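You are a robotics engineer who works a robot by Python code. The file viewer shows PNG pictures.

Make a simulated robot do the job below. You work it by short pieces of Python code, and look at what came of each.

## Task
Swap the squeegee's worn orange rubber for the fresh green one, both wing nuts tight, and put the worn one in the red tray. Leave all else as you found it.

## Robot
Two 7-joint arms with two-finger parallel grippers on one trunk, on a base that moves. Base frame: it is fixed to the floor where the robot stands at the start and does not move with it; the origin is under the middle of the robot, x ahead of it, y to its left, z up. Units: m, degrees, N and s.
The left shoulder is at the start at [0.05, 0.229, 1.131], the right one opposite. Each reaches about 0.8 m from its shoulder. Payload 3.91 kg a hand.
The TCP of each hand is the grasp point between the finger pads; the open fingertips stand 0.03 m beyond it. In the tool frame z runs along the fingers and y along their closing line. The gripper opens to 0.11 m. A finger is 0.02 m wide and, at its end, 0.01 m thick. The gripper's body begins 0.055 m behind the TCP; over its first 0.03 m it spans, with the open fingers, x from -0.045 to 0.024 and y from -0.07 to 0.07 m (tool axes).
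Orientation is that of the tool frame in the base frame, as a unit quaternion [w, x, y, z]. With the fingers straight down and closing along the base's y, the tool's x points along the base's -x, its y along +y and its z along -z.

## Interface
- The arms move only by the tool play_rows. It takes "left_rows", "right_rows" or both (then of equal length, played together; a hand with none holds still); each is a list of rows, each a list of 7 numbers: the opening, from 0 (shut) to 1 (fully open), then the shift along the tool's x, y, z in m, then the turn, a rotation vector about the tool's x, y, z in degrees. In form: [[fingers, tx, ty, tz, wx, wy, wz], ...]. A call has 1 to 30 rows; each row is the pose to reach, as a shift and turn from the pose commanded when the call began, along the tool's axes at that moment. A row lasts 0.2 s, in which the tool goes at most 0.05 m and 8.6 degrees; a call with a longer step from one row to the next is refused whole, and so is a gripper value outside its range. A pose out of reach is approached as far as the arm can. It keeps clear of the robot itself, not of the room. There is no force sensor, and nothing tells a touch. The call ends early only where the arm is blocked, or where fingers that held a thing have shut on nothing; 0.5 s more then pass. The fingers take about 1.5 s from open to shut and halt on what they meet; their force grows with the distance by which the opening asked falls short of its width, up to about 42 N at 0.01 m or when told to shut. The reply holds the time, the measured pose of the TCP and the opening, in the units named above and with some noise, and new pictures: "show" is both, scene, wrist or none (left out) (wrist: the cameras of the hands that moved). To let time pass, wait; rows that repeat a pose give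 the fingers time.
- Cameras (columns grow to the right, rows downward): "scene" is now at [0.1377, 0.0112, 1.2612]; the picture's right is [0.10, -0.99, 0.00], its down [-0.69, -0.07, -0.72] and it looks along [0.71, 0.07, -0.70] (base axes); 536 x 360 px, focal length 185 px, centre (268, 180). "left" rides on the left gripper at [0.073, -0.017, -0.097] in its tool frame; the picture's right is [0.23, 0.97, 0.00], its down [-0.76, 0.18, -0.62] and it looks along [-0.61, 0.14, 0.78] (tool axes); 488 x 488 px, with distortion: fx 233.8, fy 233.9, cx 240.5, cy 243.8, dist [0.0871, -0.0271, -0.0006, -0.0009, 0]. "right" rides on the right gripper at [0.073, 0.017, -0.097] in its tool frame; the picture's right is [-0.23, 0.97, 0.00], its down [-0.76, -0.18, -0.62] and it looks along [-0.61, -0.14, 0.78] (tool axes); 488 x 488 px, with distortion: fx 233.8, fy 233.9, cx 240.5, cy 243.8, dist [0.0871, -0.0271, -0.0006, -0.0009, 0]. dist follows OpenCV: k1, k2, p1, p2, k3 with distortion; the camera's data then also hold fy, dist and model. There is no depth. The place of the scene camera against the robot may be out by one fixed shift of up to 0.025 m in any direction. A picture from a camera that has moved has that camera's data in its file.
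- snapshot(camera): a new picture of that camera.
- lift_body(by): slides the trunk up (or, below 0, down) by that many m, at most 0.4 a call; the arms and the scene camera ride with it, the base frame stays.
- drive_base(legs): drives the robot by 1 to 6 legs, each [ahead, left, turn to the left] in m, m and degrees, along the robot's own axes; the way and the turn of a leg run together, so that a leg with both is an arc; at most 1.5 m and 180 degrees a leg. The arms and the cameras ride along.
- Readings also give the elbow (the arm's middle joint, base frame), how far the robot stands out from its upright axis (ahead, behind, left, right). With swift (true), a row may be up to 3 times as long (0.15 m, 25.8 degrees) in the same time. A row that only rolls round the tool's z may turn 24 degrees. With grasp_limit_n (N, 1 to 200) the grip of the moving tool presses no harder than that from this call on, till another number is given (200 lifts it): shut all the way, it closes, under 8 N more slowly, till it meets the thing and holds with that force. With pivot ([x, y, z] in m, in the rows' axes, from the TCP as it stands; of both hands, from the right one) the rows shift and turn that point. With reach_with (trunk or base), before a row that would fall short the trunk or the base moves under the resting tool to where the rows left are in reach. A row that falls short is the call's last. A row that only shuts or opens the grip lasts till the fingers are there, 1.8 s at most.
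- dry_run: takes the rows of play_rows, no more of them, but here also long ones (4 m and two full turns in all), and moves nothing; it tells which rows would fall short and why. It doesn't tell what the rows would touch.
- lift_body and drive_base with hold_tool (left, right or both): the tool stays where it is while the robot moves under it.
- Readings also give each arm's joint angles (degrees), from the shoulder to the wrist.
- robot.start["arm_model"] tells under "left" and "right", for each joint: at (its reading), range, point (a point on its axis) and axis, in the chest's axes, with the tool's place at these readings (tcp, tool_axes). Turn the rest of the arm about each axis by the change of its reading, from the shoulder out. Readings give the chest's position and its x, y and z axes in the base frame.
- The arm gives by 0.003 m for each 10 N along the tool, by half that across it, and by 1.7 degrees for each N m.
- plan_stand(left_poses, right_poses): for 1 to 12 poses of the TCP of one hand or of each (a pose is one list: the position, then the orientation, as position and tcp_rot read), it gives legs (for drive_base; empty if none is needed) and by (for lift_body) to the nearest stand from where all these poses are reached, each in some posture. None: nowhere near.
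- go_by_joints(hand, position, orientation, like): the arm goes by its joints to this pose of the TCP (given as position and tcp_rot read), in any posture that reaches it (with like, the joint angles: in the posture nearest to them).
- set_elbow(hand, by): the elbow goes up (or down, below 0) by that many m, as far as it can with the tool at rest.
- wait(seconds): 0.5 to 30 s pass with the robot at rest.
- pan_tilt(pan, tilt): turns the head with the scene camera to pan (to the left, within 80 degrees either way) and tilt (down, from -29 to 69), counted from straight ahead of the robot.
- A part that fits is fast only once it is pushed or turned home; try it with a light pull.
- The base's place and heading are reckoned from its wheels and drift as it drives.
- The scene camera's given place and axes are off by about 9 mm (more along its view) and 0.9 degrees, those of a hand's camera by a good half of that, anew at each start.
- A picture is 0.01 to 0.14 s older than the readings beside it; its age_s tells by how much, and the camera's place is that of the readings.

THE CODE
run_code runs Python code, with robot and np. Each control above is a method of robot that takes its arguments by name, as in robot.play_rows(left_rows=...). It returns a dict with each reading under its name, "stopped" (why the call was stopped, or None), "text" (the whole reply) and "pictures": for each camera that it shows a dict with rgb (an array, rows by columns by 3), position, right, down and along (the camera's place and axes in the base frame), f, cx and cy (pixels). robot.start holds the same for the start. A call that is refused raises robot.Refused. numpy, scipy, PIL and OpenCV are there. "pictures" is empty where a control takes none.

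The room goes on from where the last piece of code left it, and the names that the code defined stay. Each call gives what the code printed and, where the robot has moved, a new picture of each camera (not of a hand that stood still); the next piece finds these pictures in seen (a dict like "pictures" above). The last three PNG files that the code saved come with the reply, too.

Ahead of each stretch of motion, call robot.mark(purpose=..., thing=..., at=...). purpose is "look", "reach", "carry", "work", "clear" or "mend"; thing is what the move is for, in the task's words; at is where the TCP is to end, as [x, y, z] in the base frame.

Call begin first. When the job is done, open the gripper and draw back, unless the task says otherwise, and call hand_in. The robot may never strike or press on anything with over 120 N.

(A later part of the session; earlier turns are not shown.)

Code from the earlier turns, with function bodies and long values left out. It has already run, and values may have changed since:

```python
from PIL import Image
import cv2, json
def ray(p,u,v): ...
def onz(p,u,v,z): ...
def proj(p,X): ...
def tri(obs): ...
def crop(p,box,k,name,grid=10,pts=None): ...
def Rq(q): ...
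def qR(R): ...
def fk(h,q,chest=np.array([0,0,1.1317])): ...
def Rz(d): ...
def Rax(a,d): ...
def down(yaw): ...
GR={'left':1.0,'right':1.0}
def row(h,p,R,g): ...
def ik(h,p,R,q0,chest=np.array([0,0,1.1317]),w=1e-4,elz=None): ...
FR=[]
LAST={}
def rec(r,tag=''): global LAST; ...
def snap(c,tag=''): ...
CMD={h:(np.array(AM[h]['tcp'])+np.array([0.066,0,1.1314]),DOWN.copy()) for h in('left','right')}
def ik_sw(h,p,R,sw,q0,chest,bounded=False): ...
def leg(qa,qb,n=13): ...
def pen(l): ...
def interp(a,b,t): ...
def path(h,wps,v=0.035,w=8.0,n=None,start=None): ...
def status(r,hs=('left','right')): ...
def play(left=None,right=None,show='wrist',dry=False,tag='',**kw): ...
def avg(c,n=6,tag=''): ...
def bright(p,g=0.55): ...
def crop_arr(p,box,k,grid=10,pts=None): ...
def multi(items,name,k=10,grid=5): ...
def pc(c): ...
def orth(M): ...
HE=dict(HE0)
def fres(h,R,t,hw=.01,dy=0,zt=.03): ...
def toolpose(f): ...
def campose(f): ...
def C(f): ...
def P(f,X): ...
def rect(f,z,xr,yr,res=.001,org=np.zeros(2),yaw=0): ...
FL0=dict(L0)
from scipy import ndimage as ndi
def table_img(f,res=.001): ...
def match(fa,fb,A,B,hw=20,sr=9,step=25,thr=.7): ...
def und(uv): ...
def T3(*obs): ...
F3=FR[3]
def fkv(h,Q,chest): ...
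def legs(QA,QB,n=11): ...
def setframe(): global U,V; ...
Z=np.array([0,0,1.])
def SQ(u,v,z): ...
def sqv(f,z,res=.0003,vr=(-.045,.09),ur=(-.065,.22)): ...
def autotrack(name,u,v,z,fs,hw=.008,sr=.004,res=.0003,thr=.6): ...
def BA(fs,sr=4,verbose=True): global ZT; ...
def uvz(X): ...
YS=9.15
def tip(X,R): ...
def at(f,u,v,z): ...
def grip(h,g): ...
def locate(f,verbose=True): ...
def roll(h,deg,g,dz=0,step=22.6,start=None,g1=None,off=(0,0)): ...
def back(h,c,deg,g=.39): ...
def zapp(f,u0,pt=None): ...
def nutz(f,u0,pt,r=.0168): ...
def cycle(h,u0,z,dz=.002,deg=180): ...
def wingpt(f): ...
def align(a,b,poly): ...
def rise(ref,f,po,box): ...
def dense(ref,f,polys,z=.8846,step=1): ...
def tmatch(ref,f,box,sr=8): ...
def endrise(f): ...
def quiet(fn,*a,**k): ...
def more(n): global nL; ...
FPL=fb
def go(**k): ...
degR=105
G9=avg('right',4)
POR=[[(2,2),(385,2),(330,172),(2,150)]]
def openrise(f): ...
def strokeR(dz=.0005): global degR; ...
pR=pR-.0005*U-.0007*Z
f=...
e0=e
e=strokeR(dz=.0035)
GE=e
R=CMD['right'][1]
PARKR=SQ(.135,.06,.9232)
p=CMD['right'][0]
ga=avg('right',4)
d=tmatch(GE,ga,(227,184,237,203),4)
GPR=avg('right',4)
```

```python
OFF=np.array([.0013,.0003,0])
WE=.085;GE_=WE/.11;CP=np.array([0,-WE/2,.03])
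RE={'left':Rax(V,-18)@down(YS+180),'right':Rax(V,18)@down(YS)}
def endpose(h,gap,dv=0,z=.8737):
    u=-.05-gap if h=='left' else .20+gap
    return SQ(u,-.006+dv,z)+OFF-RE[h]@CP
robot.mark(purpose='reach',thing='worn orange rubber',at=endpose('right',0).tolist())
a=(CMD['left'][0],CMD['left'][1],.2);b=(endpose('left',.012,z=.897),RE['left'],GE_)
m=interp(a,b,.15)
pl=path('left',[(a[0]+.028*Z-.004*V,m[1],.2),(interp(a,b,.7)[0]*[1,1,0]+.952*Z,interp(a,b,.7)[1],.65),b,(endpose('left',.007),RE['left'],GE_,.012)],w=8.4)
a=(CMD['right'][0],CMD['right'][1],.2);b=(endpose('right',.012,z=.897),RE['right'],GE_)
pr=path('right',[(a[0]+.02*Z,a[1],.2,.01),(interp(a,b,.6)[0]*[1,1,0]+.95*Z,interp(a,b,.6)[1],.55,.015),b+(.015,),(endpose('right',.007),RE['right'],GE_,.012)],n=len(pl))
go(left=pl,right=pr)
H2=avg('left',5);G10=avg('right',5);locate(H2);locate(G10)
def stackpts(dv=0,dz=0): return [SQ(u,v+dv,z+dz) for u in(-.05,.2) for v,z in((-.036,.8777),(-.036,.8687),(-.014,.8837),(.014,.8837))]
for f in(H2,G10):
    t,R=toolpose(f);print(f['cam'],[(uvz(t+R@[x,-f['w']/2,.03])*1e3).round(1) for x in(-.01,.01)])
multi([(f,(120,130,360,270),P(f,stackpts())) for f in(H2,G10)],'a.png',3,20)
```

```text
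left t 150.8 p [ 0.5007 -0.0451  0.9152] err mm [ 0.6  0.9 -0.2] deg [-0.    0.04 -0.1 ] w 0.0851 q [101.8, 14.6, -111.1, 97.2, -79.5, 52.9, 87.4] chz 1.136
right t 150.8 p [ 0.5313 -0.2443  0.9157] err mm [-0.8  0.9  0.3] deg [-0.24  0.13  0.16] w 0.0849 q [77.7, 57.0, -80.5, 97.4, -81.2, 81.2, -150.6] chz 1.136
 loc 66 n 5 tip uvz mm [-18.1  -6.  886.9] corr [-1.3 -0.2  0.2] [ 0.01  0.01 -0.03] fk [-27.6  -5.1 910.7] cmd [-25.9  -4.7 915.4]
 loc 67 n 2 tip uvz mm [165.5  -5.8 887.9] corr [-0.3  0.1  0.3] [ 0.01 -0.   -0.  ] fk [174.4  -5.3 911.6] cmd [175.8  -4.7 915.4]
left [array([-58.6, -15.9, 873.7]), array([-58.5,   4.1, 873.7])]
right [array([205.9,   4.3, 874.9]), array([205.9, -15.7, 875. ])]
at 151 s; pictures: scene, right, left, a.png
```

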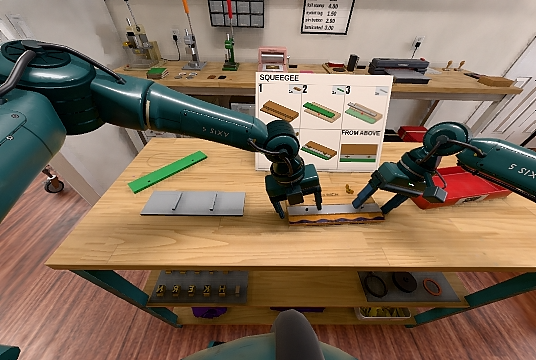

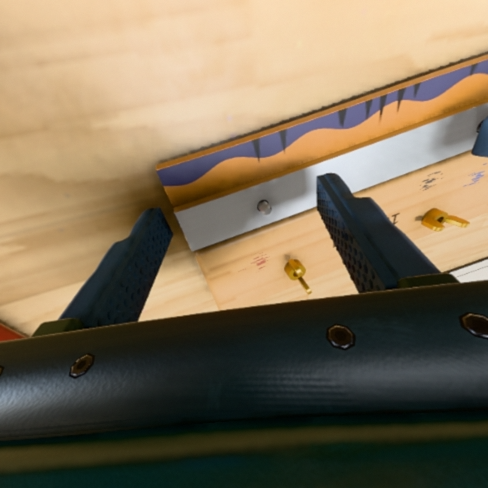

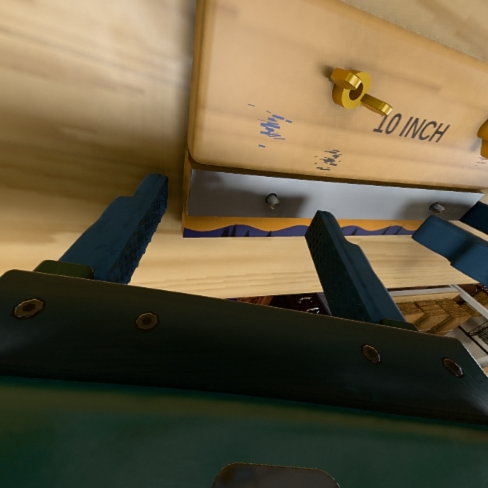

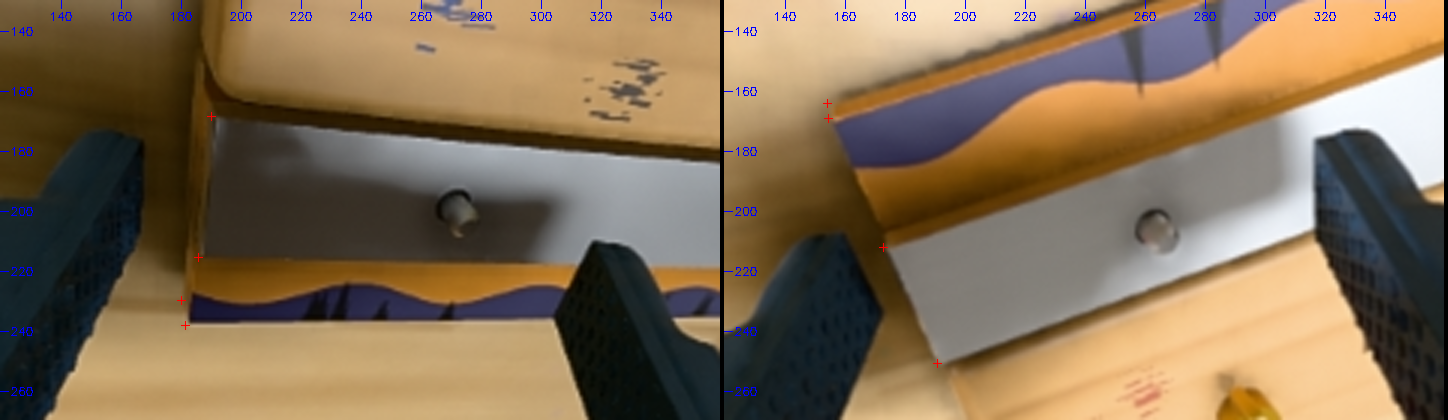

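```python
def both(wl,wr=None,n=None):
    wr=wr or wl;o={}
    for h,w in(('left',wl),('right',wr)):
        o[h]=path(h,[(CMD[h][0]+d,CMD[h][1],GR[h],v) for d,v in w],n=n);n=len(o[h])
    return go(**o)
both([(.008*U,.008),(.0135*U,.0028)],[(-.0056*U-.001*Z,.0056),(-.0111*U-.001*Z,.0028)],n=3)
H3=avg('left',4);G11=avg('right',4);locate(H3);locate(G11)
for f in(H3,G11):
    t,R=toolpose(f);print(f['cam'],[(uvz(t+R@[x,-f['w']/2,.03])*1e3).round(1) for x in(-.01,.01)])
multi([(f,(120,130,300,270),P(f,stackpts())) for f in(H3,G11)],'a.png',4,20)
```

```text
left t 151.9 p [ 0.5016 -0.0552  0.9143] err mm [-0.6  4.2 -1.1] deg [ 1.02  0.24 -0.12] w 0.0861 q [101.6, 12.2, -110.8, 94.9, -78.9, 54.1, 87.7] chz 1.136
right t 151.9 p [ 0.5315 -0.2373  0.9145] err mm [ 1.1 -3.1  0.1] deg [-0.82  0.03 -0.19] w 0.0859 q [77.6, 56.1, -80.6, 98.0, -82.2, 81.1, -148.7] chz 1.136
 loc 68 n 5 tip uvz mm [ -8.5  -5.8 886.7] corr [-0.4  0.4  0. ] [0.   0.   0.01] fk [-17.4  -5.  910.3] cmd [-12.4  -4.7 915.4]
 loc 69 n 2 tip uvz mm [158.8  -5.1 886.5] corr [-2.  -0.2  0.7] [ 0.03  0.   -0.04] fk [167.1  -4.6 909.8] cmd [164.7  -4.7 914.4]
left [array([-49.6, -15.8, 874.1]), array([-49.6,   4.2, 874.1])]
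right [array([199.9,   4.6, 873.9]), array([199.8, -15.4, 873.9])]
at 152 s; pictures: scene, right, left, a.png
```

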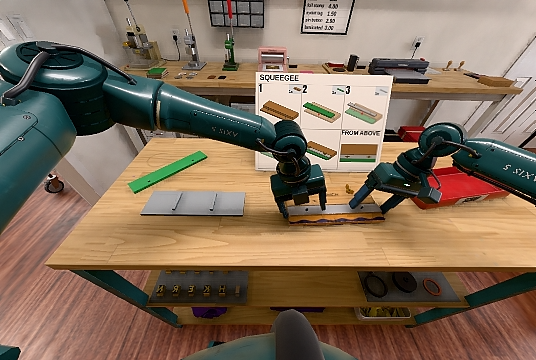

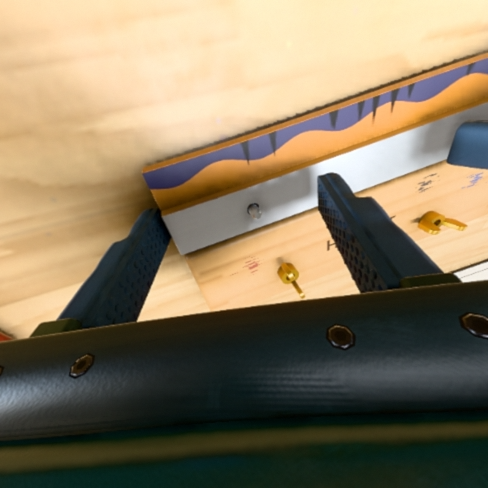

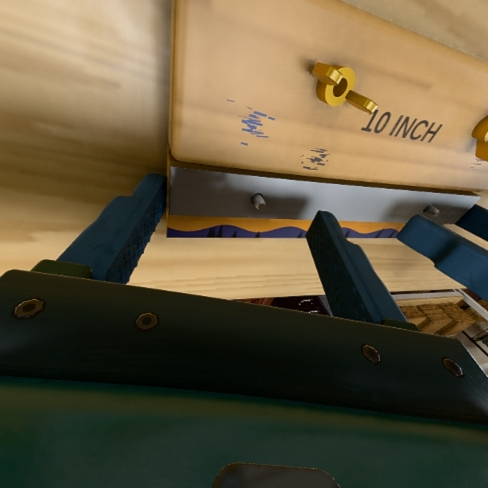

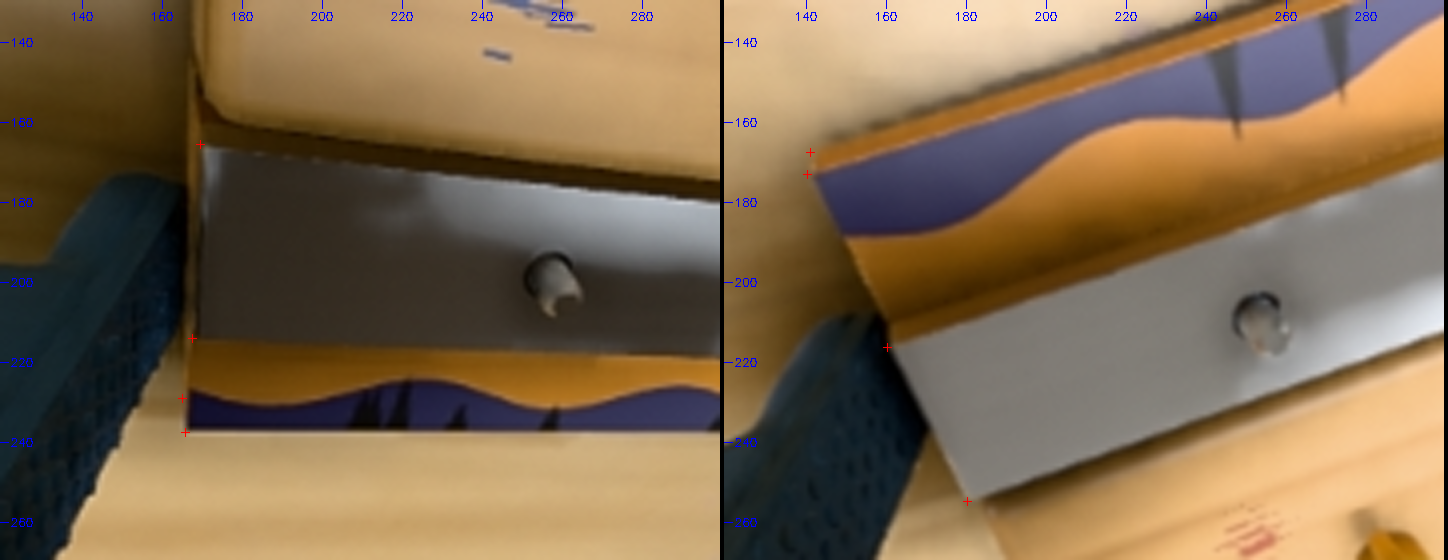

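```python
robot.mark(purpose='carry',thing='worn orange rubber with the strip',at=endpose('right',0,-.077,.866).tolist())
both([(.0018*U,.0018),(.0018*U+.006*Z,.003),(.0018*U+.032*Z,.0052)],[(-.0018*U,.0018),(-.0018*U+.006*Z,.003),(-.0018*U+.032*Z,.0052)],n=8)
H4=avg('left',4);G12=avg('right',4);locate(H4);locate(G12)
multi([(f,(120,130,300,270),P(f,stackpts(0,.032))) for f in(H4,G12)],'a.png',4,20)
```

```text
left t 153.9 p [ 0.5037 -0.0568  0.9444] err mm [ 1.2  4.3 -3. ] deg [ 1.48  0.4  -0.02] w 0.0866 q [104.0, 12.3, -108.3, 94.4, -75.9, 57.7, 86.8] chz 1.136
right t 153.9 p [ 0.5329 -0.2385  0.9456] err mm [ 2.8 -6.1 -0.8] deg [-1.28  0.16 -0.51] w 0.0862 q [80.5, 56.2, -78.9, 98.5, -80.6, 85.0, -147.2] chz 1.136
 loc 70 n 5 tip uvz mm [ -6.8  -4.9 915.7] corr [-1.9  0.3 -0.3] [ 0.01  0.01 -0.1 ] fk [-15.4  -3.9 939.3] cmd [-10.6  -4.7 947.4]
 loc 71 n 1 tip uvz mm [159.5  -6.5 916.5] corr [-3.3  0.3 -0.1] [-0.  0.  0.] fk [168.2  -4.5 940.5] cmd [162.9  -4.7 946.4]
at 154 s; pictures: scene, right, left, a.png
```

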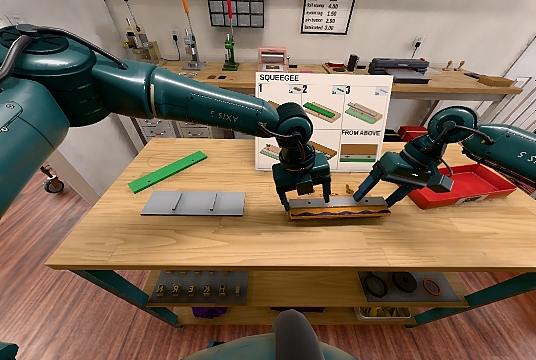

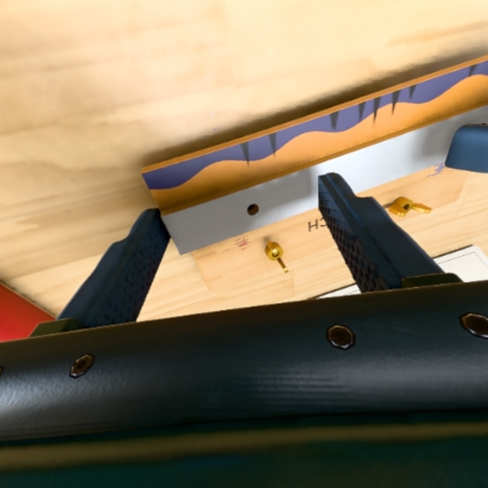

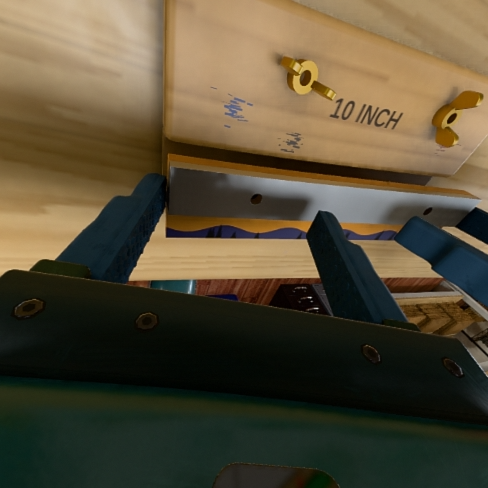

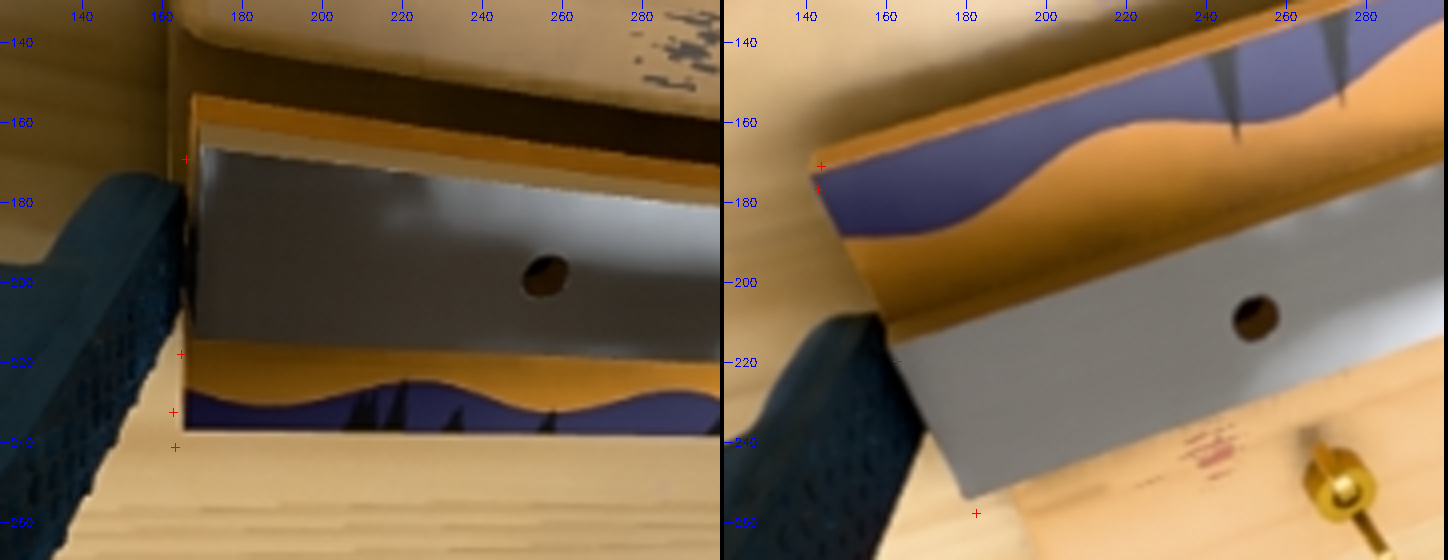

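```python
both([(-.008*V+.002*Z,.008),(-.06*V,.016),(-.075*V-.015*Z,.016),(-.077*V-.034*Z,.01),(-.077*V-.0402*Z,.003)])
H5=avg('left',4);G13=avg('right',4);locate(H5);locate(G13)
multi([(f,(120,100,300,270),P(f,stackpts(-.077,-.008))) for f in(H5,G13)],'a.png',4,20)
```

```text
left t 156.1 p [ 0.4268 -0.0681  0.9073] err mm [0.3 5.3 0.1] deg [1.37 0.17 0.02] w 0.0864 q [105.3, 9.1, -113.7, 107.9, -85.9, 49.5, 105.4] chz 1.1353
right t 156.1 p [ 0.4558 -0.2506  0.9065] err mm [ 1.7 -5.9  0.3] deg [-1.15 -0.1  -0.32] w 0.086 q [73.8, 68.2, -80.1, 115.4, -84.1, 77.7, -143.7] chz 1.1353
no marks
no marks
at 156 s; pictures: scene, right, left, a.png
```

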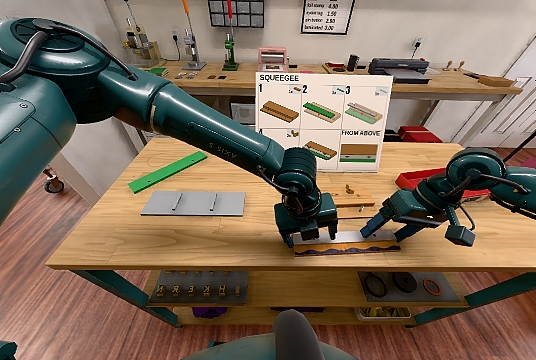

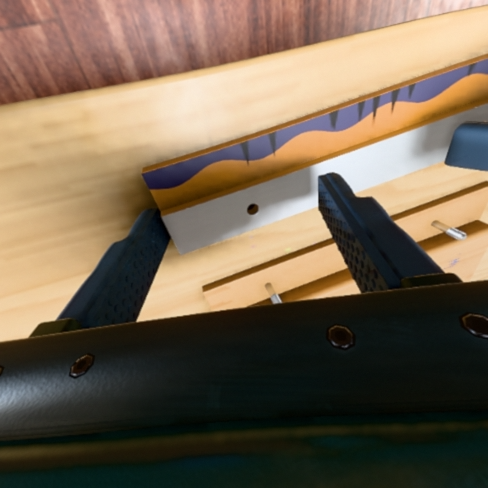

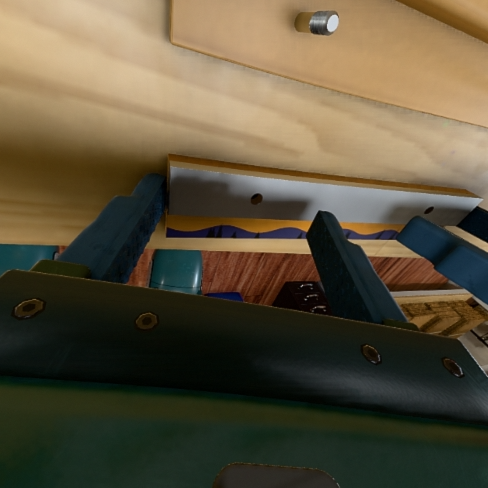

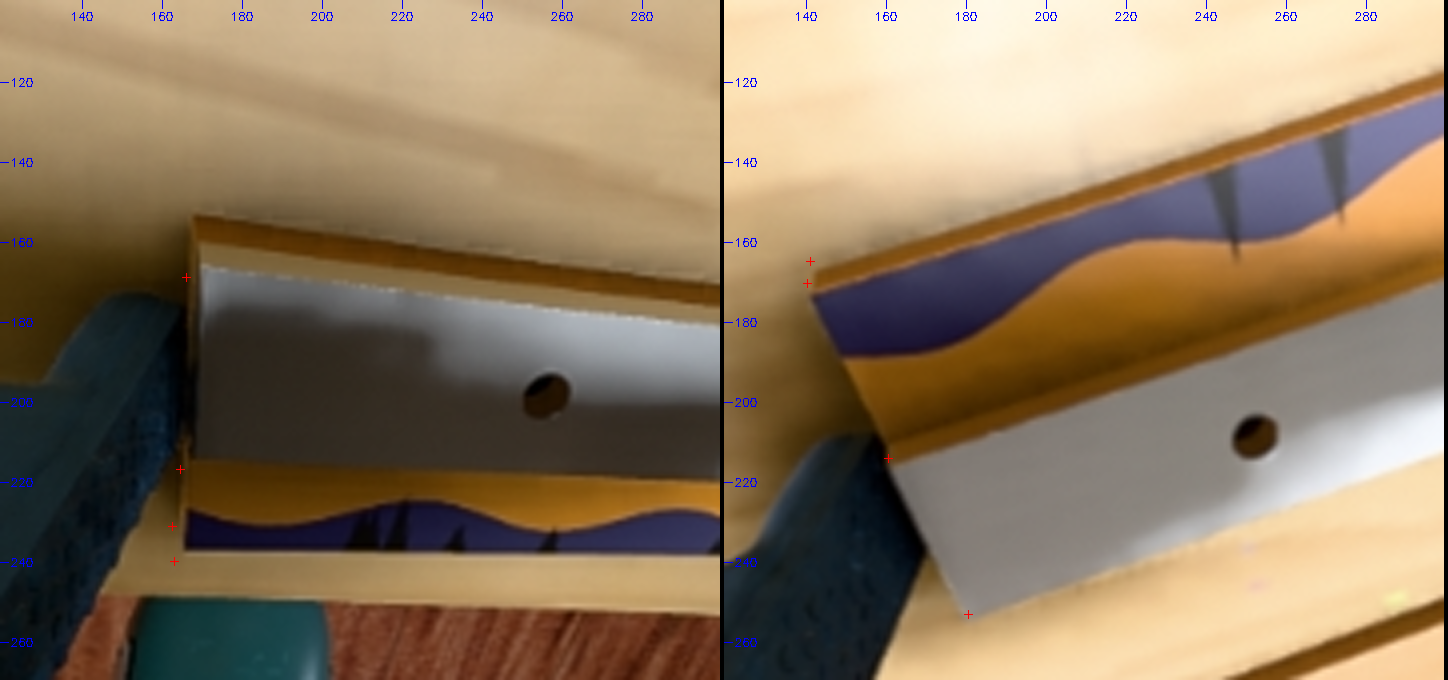

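```python
ZGt=.8697
ims=[rect(f,ZGt,(-.06,.06),(-.15,.15),.0003,np.array([.648,.372]),52)[0] for f in (FL0,FR[1],F3)]
Image.fromarray(np.vstack(ims)).save('a.png')
def holes(f,z,org,yaw,guess,r=.008,res=.0002):
    out=[]
    for g in guess:
        c=np.r_[org[:2],0]+Rz(yaw)@[g[0],g[1],0]
        a,uv,X=rect(f,z,(-r,r),(-r,r),res,c,yaw);a=a[...,1].astype(float)
        m=a<(np.median(a)+a.min())/2;l,n=ndi.label(m);k=l[np.unravel_index(a.argmin(),a.shape)];m=ndi.binary_fill_holes(l==k)
        out.append(X[m].mean(0));print('   hole',out[-1],'dia',round(2*np.sqrt(m.sum()/np.pi)*res*1e3,1))
    return out
for f in (FL0,FR[1],F3): holes(f,ZGt,np.array([.648,.372]),52,[(-.009,.075),(-.009,-.075)],.011)
chs=np.array([.0663,0,1.135])
for sw in (60,90,120,140,160):
    print(sw,ik_sw('left',SQ(.075,-.011,.92),down(YS+270),sw,[105,-10,-115,60,-62,70,165],chs)[0].round(0),ik_sw('left',SQ(.05,-.011,.92),down(YS+270),sw,[105,-10,-115,60,-62,70,165],chs)[0].round(0),ik_sw('left',np.array([.65,.372,.9]),down(142),sw,[105,40,-100,60,-70,80,-20],chs)[0].round(0))
```

```text
hole [0.5788 0.4062 0.8697] dia 6.5
   hole [0.6969 0.3146 0.8697] dia 6.3
   hole [0.5787 0.4064 0.8697] dia 6.6
   hole [0.6973 0.3145 0.8697] dia 6.3
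   hole [0.5788 0.4058 0.8697] dia 6.4
   hole [0.697  0.3143 0.8697] dia 6.4
60 [  72.  -16.  -70.   62. -118.  103.  170.] [  71.  -11.  -70.   69. -117.  104.  172.] [  67.   38.  -50.   57. -119.  100.  -28.]
90 [ 88. -13. -92.  62. -91.  88. 174.] [ 88.  -8. -92.  69. -92.  88. 176.] [ 84.  43. -88.  57. -92.  86. -24.]
120 [ 103.  -17. -114.   62.  -65.   73.  171.] [ 104.  -12. -114.   69.  -66.   71.  173.] [ 102.   39. -127.   57.  -65.   72.  -27.]
140 [ 112.  -22. -128.   62.  -46.   64.  165.] [ 114.  -18. -128.   69.  -47.   61.  166.] [ 110.   32. -149.   57.  -46.   64.  -33.]
160 [ 120.  -29. -142.   62.  -24.   58.  155.] [ 122.  -25. -142.   69.  -25.   55.  155.] [ 114.   23. -168.   57.  -24.   58.  -42.]
at 156 s; pictures: a.png
```

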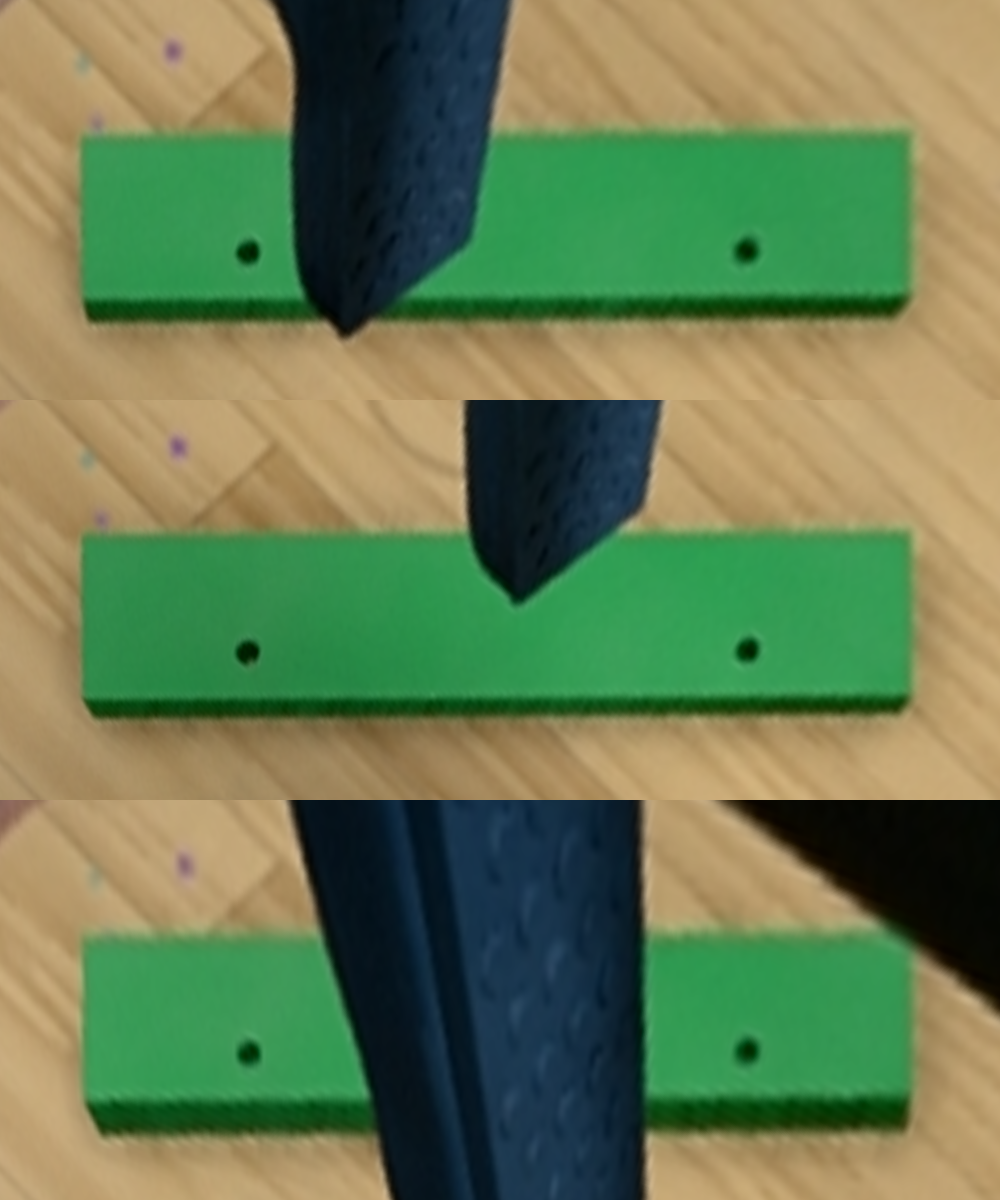

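```python
for tl in (0,5,10,15):
    R=Rax(V,tl)@down(YS+270);p=tip(SQ(.075,-.011,.888),R)
    print(tl,[ik_sw('left',p,R,sw,[105,-10,-115,60,-62,70,165],chs)[0].round(0) for sw in(90,110,125)])
    for ex in (0,4):
        play(left=path('left',[(CMD['left'][0]+.04*Z,CMD['left'][1],.6),(p+.03*Z,R,.6),(p,Rz(ex)@R,.6)]),right=path('right',[(SQ(.28,-.04,.99),RE['right'],.5)]),dry=True)
```

```text
0 [array([ 87., -13., -92.,  61., -91.,  88., 174.]), array([  98.,  -15., -107.,   61.,  -74.,   77.,  173.]), array([ 105.,  -18., -118.,   61.,  -60.,   70.,  170.])]
dry 14 every row is in reach
dry 14 every row is in reach
5 [array([ 87., -18., -92.,  55., -92.,  92., 172.]), array([  97.,  -19., -107.,   55.,  -74.,   83.,  171.]), array([ 103.,  -22., -118.,   55.,  -61.,   77.,  168.])]
dry 14 every row is in reach
dry 14 every row is in reach
10 [array([ 87., -23., -92.,  47., -93.,  97., 169.]), array([  95.,  -24., -107.,   47.,  -75.,   89.,  168.]), array([ 101.,  -27., -119.,   47.,  -61.,   83.,  166.])]
dry 14 every row is in reach
dry 14 every row is in reach
15 [array([ 86., -29., -93.,  37., -95., 101., 165.]), array([  93.,  -30., -108.,   37.,  -76.,   95.,  164.]), array([  98.,  -32., -120.,   37.,  -62.,   90.,  162.])]
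dry 14 left hand would fall short: row 13, 14 (row 13: joint 2 at its end (1 is at the shoulder); short by 0.007 m and 6.0 degrees; no clear posture reaches the last pose from here; it does with the base 0.1 m ahead and 0.0 to the left; it does with the tool turned by [-9.0, -12.0, -3.0] degrees about the base axes; with reach_with the robot looks for a place from which the rows are in reach)
dry 14 left hand would fall short: row 13, 14 (row 13: joint 2 at its end (1 is at the shoulder); short by 0.007 m and 6.0 degrees; no clear posture reaches the last pose from here; it does with the base 0.1 m ahead and 0.0 to the left; it does with the tool turned by [-8.0, -12.0, -3.0] degrees about the base axes; with reach_with the robot looks for a place from which the rows are in reach)
at 156 s; pictures: scene
```

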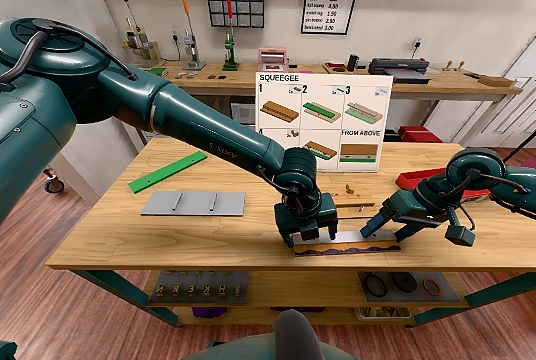

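```python
YG=142.2;PG=np.array([.6446,.3690,.8607+.0028+.03])
robot.mark(purpose='reach',thing='fresh green rubber',at=PG.tolist())
pL,RL_=CMD['left'];pR_,RR_=CMD['right']
l0=[(pL-.006*U,RL_,GE_),(pL-.014*U+.002*Z,RL_,GE_)];r0=[(pR_+.006*U,RR_,GE_),(pR_+.014*U+.002*Z,RR_,GE_)]
pl=l0+path('left',[(pL-.03*U+.04*Z,RL_,GE_,.025),(np.array([.5,.15,.97]),Rax(V,-8)@down(165),.7),(PG+[-.02,-.02,.045],down(YG),.68),(PG+.018*Z,down(YG),.68,.025),(PG,down(YG),.68,.009)],v=.045,start=l0[-1])
PWAIT=SQ(.275,-.05,.985)
pr=r0+path('right',[(pR_+.03*U+.04*Z,RR_,GE_,.025),(PWAIT,RR_,.42)],start=r0[-1])
go(left=pl,right=pr)
H6=avg('left',4);G14=avg('right',4);locate(G14)
Image.fromarray(rect(H6,ZGt,(-.05,.05),(-.15,.15),.0003,PG,YG-90)[0]).save('a.png')
hs=holes(H6,ZGt,PG,YG-90,[(-.011,.075),(-.011,-.075)]);t,R=toolpose(H6);print([R.T@(x-t) for x in hs])
```

```text
left t 160.2 p [0.6464 0.3683 0.8918] err mm [ 1.8 -0.7 -1.7] deg [ 0.04  0.11 -0.12] w 0.0769 q [96.8, 41.8, -115.6, 59.3, -74.5, 74.7, -23.7] chz 1.1351
right t 160.2 p [ 0.506  -0.3499  0.9852] err mm [2.8 0.5 0.2] deg [ 0.24  0.11 -0.19] w 0.0461 q [82.8, 70.8, -75.5, 96.2, -74.1, 92.6, -162.4] chz 1.1351
 loc 75 n 5 tip uvz mm [263.6 -49.4 956.5] corr [-2.2  1.5 -0.3] [-0.02  0.    0.02] fk [274.3 -48.2 981.1] cmd [275. -50. 985.]
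   hole [0.5795 0.405  0.8697] dia 3.1
   hole [0.6963 0.3148 0.8697] dia 6.3
[array([-0.075 ,  0.0113,  0.0228]), array([0.0726, 0.0107, 0.0229])]
at 160 s; pictures: scene, right, left, a.png
```

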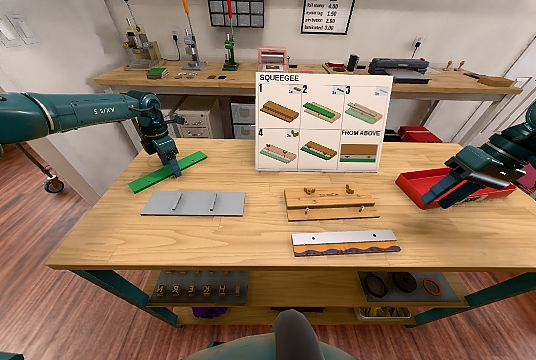

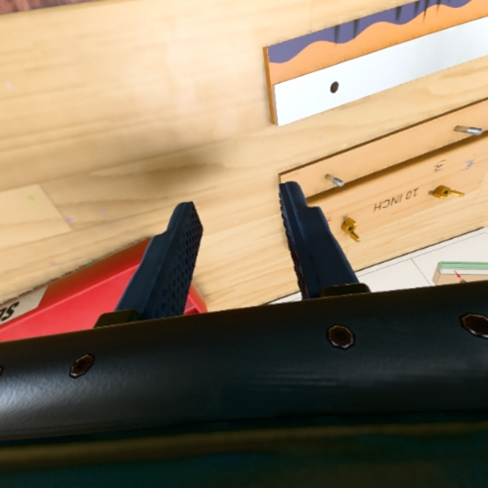

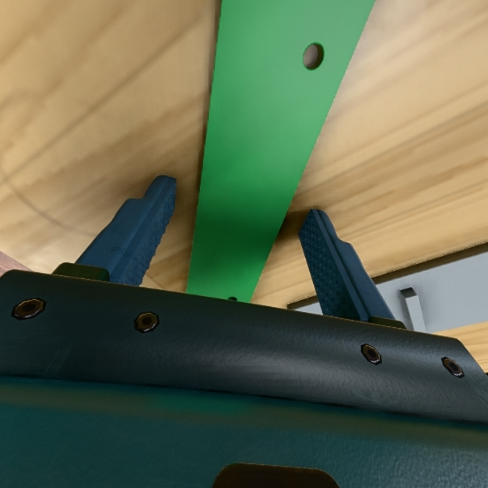

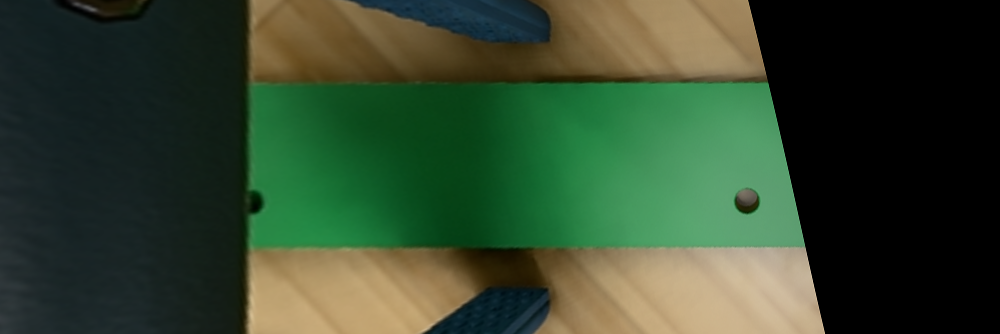

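```python
R=CMD['left'][1];p=PG-.0055*R[:,0]
go(left=[(p,R,.6),(p,R,.3)])
assert .045<LAST['left_grip_width']<.052
robot.mark(purpose='carry',thing='fresh green rubber',at=SQ(.078,-.011,.916).tolist())
H7=avg('left',4)
Image.fromarray(rect(H7,ZGt,(-.05,.05),(-.15,.15),.0003,PG,YG-90)[0]).save('a.png')
# sweep check of the rubber's corners against the card
PPG=SQ(.078,-.011,.935)+[.002,0,0]
pl=path('left',[(p+.02*Z,R,.3,.01),(np.array([.60,.33,.95]),down(YG+25),.3),(np.array([.515,.16,.96]),down(YG+80),.3),(PPG+[0,.03,.02],down(YS+270-3),.3),(PPG,down(YS+270),.3,.018)],v=.04)
for x in pl:
    c=np.array([x[0]+x[1]@[a,b,.033] for a in(-.122,.128) for b in(-.025,.025)])
    print(x[0],round(np.linalg.norm(c[:,:2]-np.clip(c[:,:2],[.675,-.32],[.85,.10]),axis=1).min(),3))
play(left=pl,dry=True)
```

```text
left t 160.9 p [0.6422 0.3715 0.8942] err mm [ 1.9 -0.9  0.7] deg [ 0.11 -0.04 -0.12] w 0.0494 q [97.2, 43.0, -115.7, 60.9, -74.9, 74.6, -23.3] chz 1.1351
[0.6403 0.3724 0.9035] 0.174
[0.6403 0.3724 0.9135] 0.174
[0.6274 0.3588 0.9252] 0.174
[0.6145 0.3453 0.9369] 0.175
[0.6016 0.3317 0.9485] 0.177
[0.5892 0.3084 0.9513] 0.171
[0.5768 0.2837 0.9527] 0.164
[0.5645 0.2589 0.9542] 0.157
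[0.5521 0.2342 0.9556] 0.15
[0.5398 0.2095 0.9571] 0.144
[0.5274 0.1848 0.9585] 0.139
[0.515  0.1601 0.96  ] 0.136
[0.5146 0.1201 0.9593] 0.118
[0.5142 0.0801 0.9586] 0.103
[0.5139 0.0401 0.9579] 0.097
[0.5135 0.0002 0.9571] 0.101
[ 0.5131 -0.0398  0.9564] 0.117
[ 0.5127 -0.0798  0.9557] 0.134
[ 0.5123 -0.1197  0.955 ] 0.125
[ 0.5123 -0.1347  0.945 ] 0.122
[ 0.5123 -0.1497  0.935 ] 0.119
dry 21 every row is in reach
at 161 s; pictures: scene, left, a.png
```

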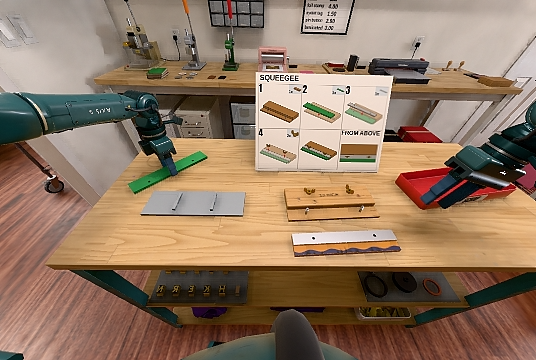

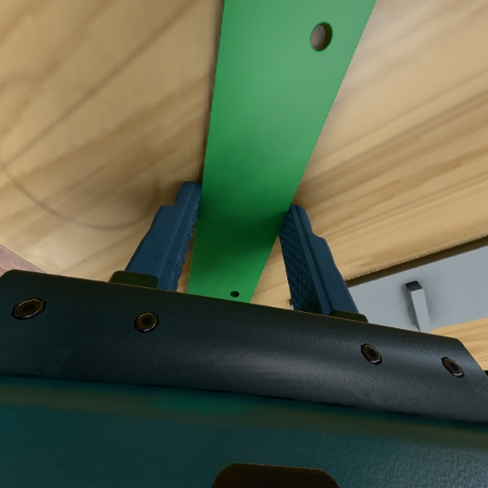

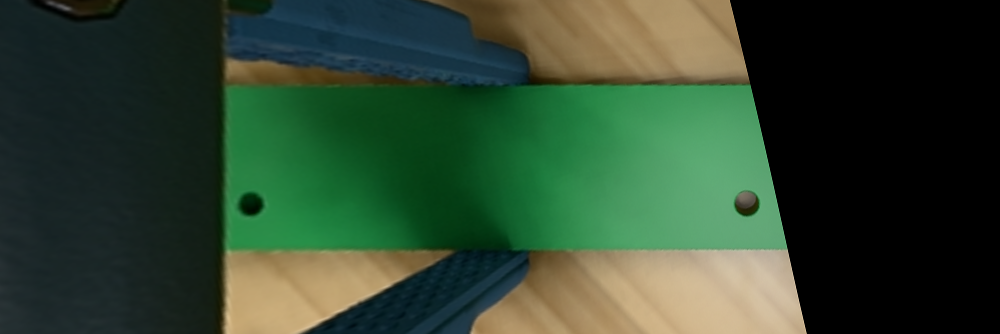

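```python
go(left=pl)
H8=avg('left',6);G15=avg('right',6);locate(H8);locate(G15)
multi([(H8,(300,12,345,62),P(H8,[SQ(0,0,.8922)])),(H8,(212,265,257,315),P(H8,[SQ(.15,0,.8922)]))],'a.png',14,5)
```

```text
left t 165.7 p [ 0.5125 -0.147   0.9337] err mm [ 0.2  2.7 -1.3] deg [-0.38 -0.27 -0.39] w 0.0493 q [106.0, -17.5, -116.1, 60.9, -60.4, 71.8, 168.8] chz 1.1355
 loc 77 n 5 tip uvz mm [ 76.2  -9.  903.2] corr [-0.5 -0.  -1.4] [ 0.04  0.02 -0.12] fk [ 76.4  -7.9 929.9] cmd [ 78.3  -9.  935. ]
 loc 78 n 2 tip uvz mm [263.5 -49.  956.6] corr [-2.3  1.2 -0.1] [-0.01  0.    0.01] fk [273.7 -48.2 981. ] cmd [275. -50. 985.]
at 166 s; pictures: scene, left, a.png
```

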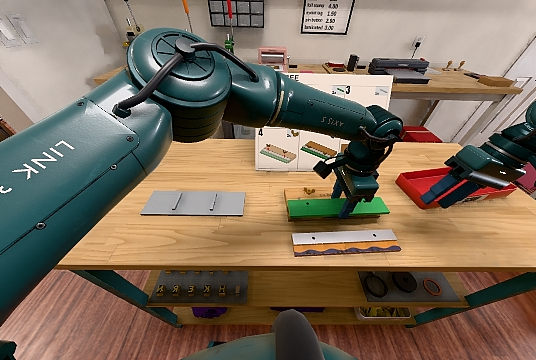

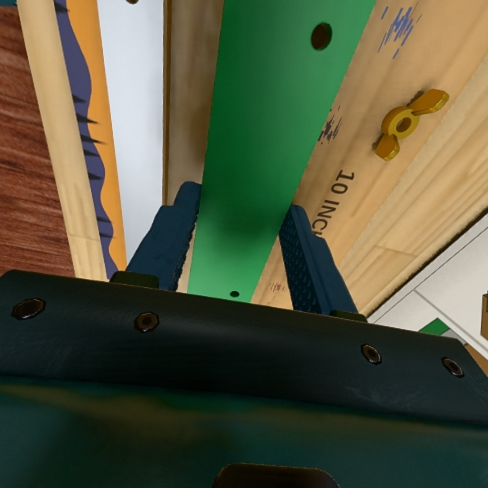

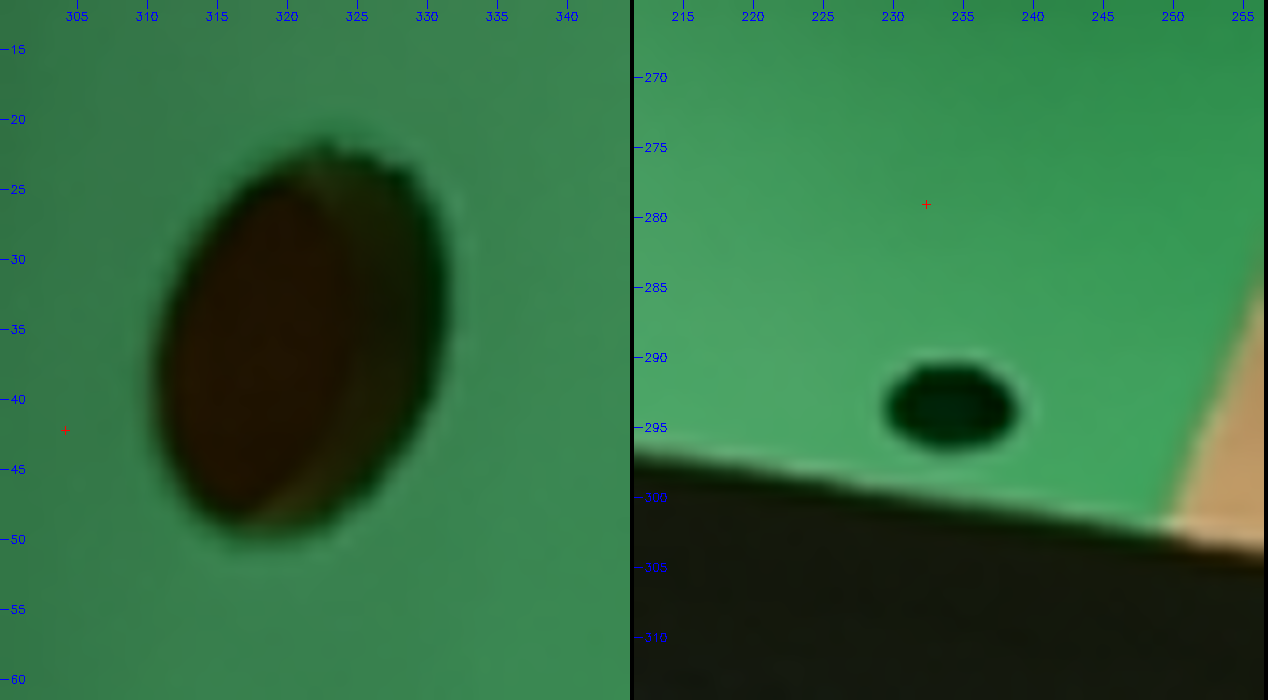

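```python
def hole_tool(f,pa,pb):
    R,t=HE[f['cam']];d=und([pa,pb])@R.T;d/=d[:,2:];k=.15/np.linalg.norm(d[0]-d[1]);return t+d*k
HT=hole_tool(H8,(321.1,36.3),(234.1,293.6));print(HT)
t,R=toolpose(H8);print([(uvz(t+R@x)*1e3).round(2) for x in HT])
Image.fromarray(G15['rgb']).resize((976,976),Image.BICUBIC).save('b.png')
ims=[]
for u0 in (0,.15):
    r_=[]
    for f in (G14,H2,G10,GPR,FPL,H3):
        a=rect(f,.8922,(-.008,.008),(-.008,.008),.0001,SQ(u0,0,0),YS)[0].copy();cv2.drawMarker(a,(80,80),(255,0,0),cv2.MARKER_CROSS,10,1);r_.append(a)
    ims.append(np.hstack(r_))
r_=[]
for x in HT:
    X=t+R@x
    for f in (H8,G15):
        a=rect(f,X[2],(-.008,.008),(-.008,.008),.0001,SQ(0 if x[0]>0 else .15,0,0),YS)[0].copy();cv2.drawMarker(a,(80,80),(255,0,0),cv2.MARKER_CROSS,10,1);r_.append(a)
ims.append(np.hstack(r_+[r_[0]*0]*2))
Image.fromarray(np.vstack(ims)).save('a.png')
```

```text
[[ 0.0783  0.0107  0.0249]
 [-0.0717  0.0111  0.0249]]
[array([ -1.98,   2.34, 908.08]), array([148.01,   1.49, 908.53])]
at 166 s; pictures: b.png, a.png
```

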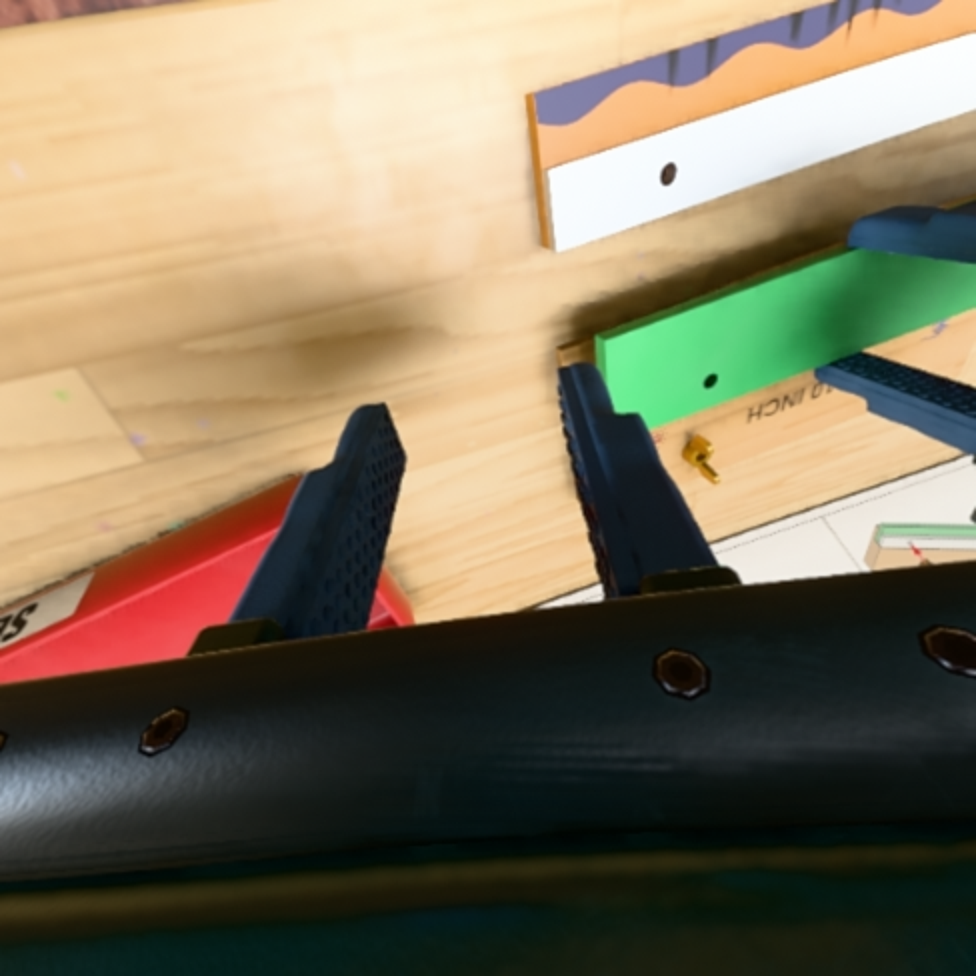

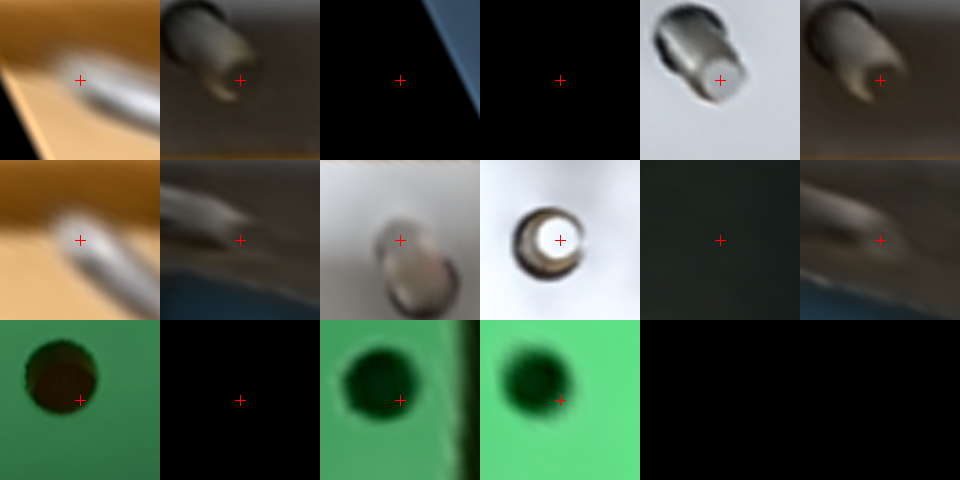

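```python
def adj(h,du,dv,dz,dyaw=0,n=2):
    p,R=CMD[h];return go(**{h:path(h,[(p+(du*U+dv*V+dz*Z)*1e-3,Rz(dyaw)@R,GR[h])],n=n)})
def chk(h,HT,others=()):
    f=avg(h,6);locate(f);t,R=toolpose(f);print('HOLES',[(uvz(t+R@x)*1e3).round(2) for x in HT]);fs=[f]
    for o in others: fs.append(avg(o,6));locate(fs[-1])
    r_=[]
    for x in HT:
        X=t+R@x
        for g in fs:
            a=rect(bright(g,.7),X[2],(-.008,.008),(-.008,.008),.00005,SQ(0 if uvz(X)[0]<.07 else .15,0,0),YS)[0].copy();cv2.drawMarker(a,(160,160),(255,0,0),cv2.MARKER_CROSS,10,1);r_.append(a)
    Image.fromarray(np.hstack(r_)).save('a.png');return f
adj('left',1.85,-1.75,-5.3,.27,3)
H9=chk('left',HT,['right'])
```

```text
left t 166.8 p [ 0.5123 -0.1517  0.9301] err mm [1.4 0.1 0.4] deg [ 0.09 -0.07 -0.34] w 0.0493 q [105.5, -18.4, -116.4, 60.1, -60.4, 71.9, 169.3] chz 1.1355
 loc 79 n 4 tip uvz mm [ 79.2 -11.5 899.9] corr [-2.   0.9  0.3] [ 0.   -0.   -0.03] fk [ 79.4 -10.5 925.8] cmd [ 80.2 -10.8 929.7]
HOLES [array([  0.94,  -0.78, 905.11]), array([150.94,  -0.54, 904.86])]
 loc 80 n 3 tip uvz mm [263.5 -49.1 956.5] corr [-2.3  1.4 -0.2] [-0.02  0.    0.03] fk [273.7 -48.2 981. ] cmd [275. -50. 985.]
at 167 s; pictures: scene, left, a.png
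```

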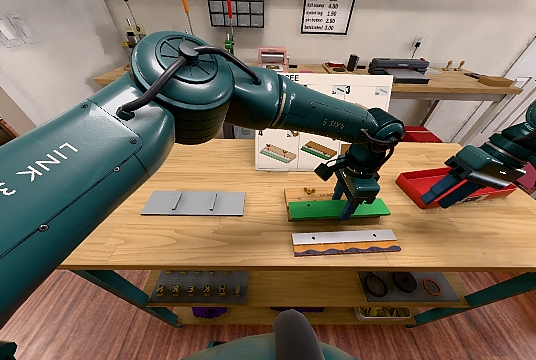

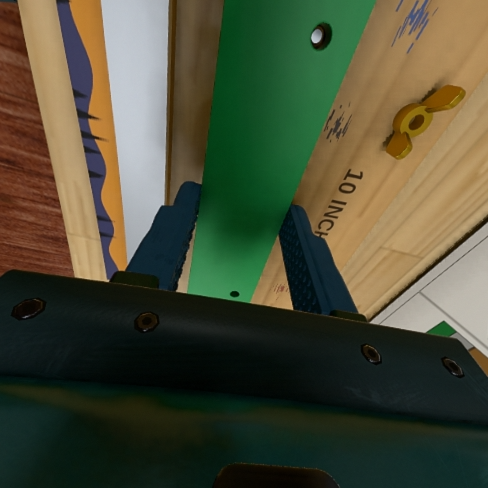

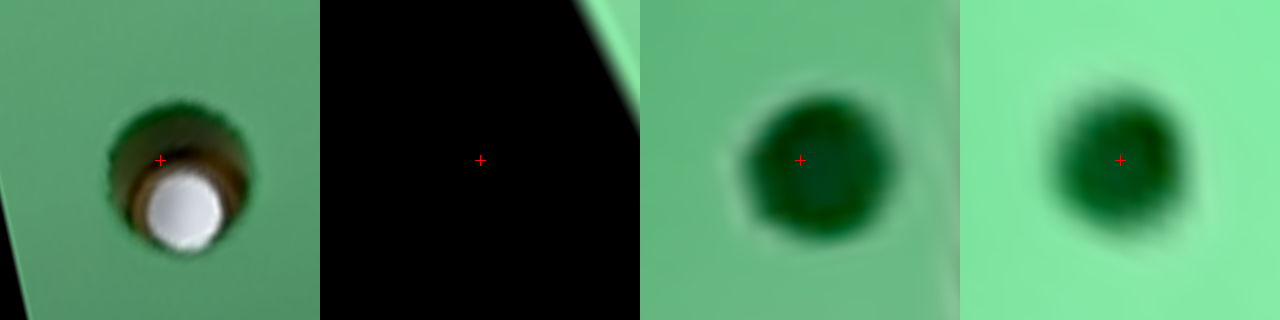

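```python
p,R=CMD['left'];p=p+(-.6*U+.7*V)*1e-3
go(left=path('left',[(p-.002*Z,R,.3,.002),(p-.0075*Z,R,.3,.002)]))
H10=chk('left',HT,['right'])
print(tmatch(H8,H10,(226,287,243,298),3))
```

```text
left t 167.9 p [ 0.5116 -0.152   0.9223] err mm [ 0.1 -0.9  0.1] deg [ 0.09 -0.07 -0.34] w 0.0493 q [104.6, -18.6, -117.0, 59.7, -60.8, 71.3, 169.2] chz 1.1355
 loc 81 n 4 tip uvz mm [ 79.2 -10.6 892.4] corr [-0.9  1.1  0.1] [ 0.   -0.   -0.02] fk [ 79.2  -9.2 917.9] cmd [ 79.6 -10.1 922.2]
HOLES [array([  1.  ,   0.27, 897.66]), array([151.  ,   0.4 , 897.39])]
 loc 82 n 4 tip uvz mm [263.5 -49.  956.4] corr [-2.1  1.5 -0.3] [-0.01 -0.    0.04] fk [273.7 -48.2 981. ] cmd [275. -50. 985.]
[0. 0.]
at 168 s; pictures: scene, left, a.png
```

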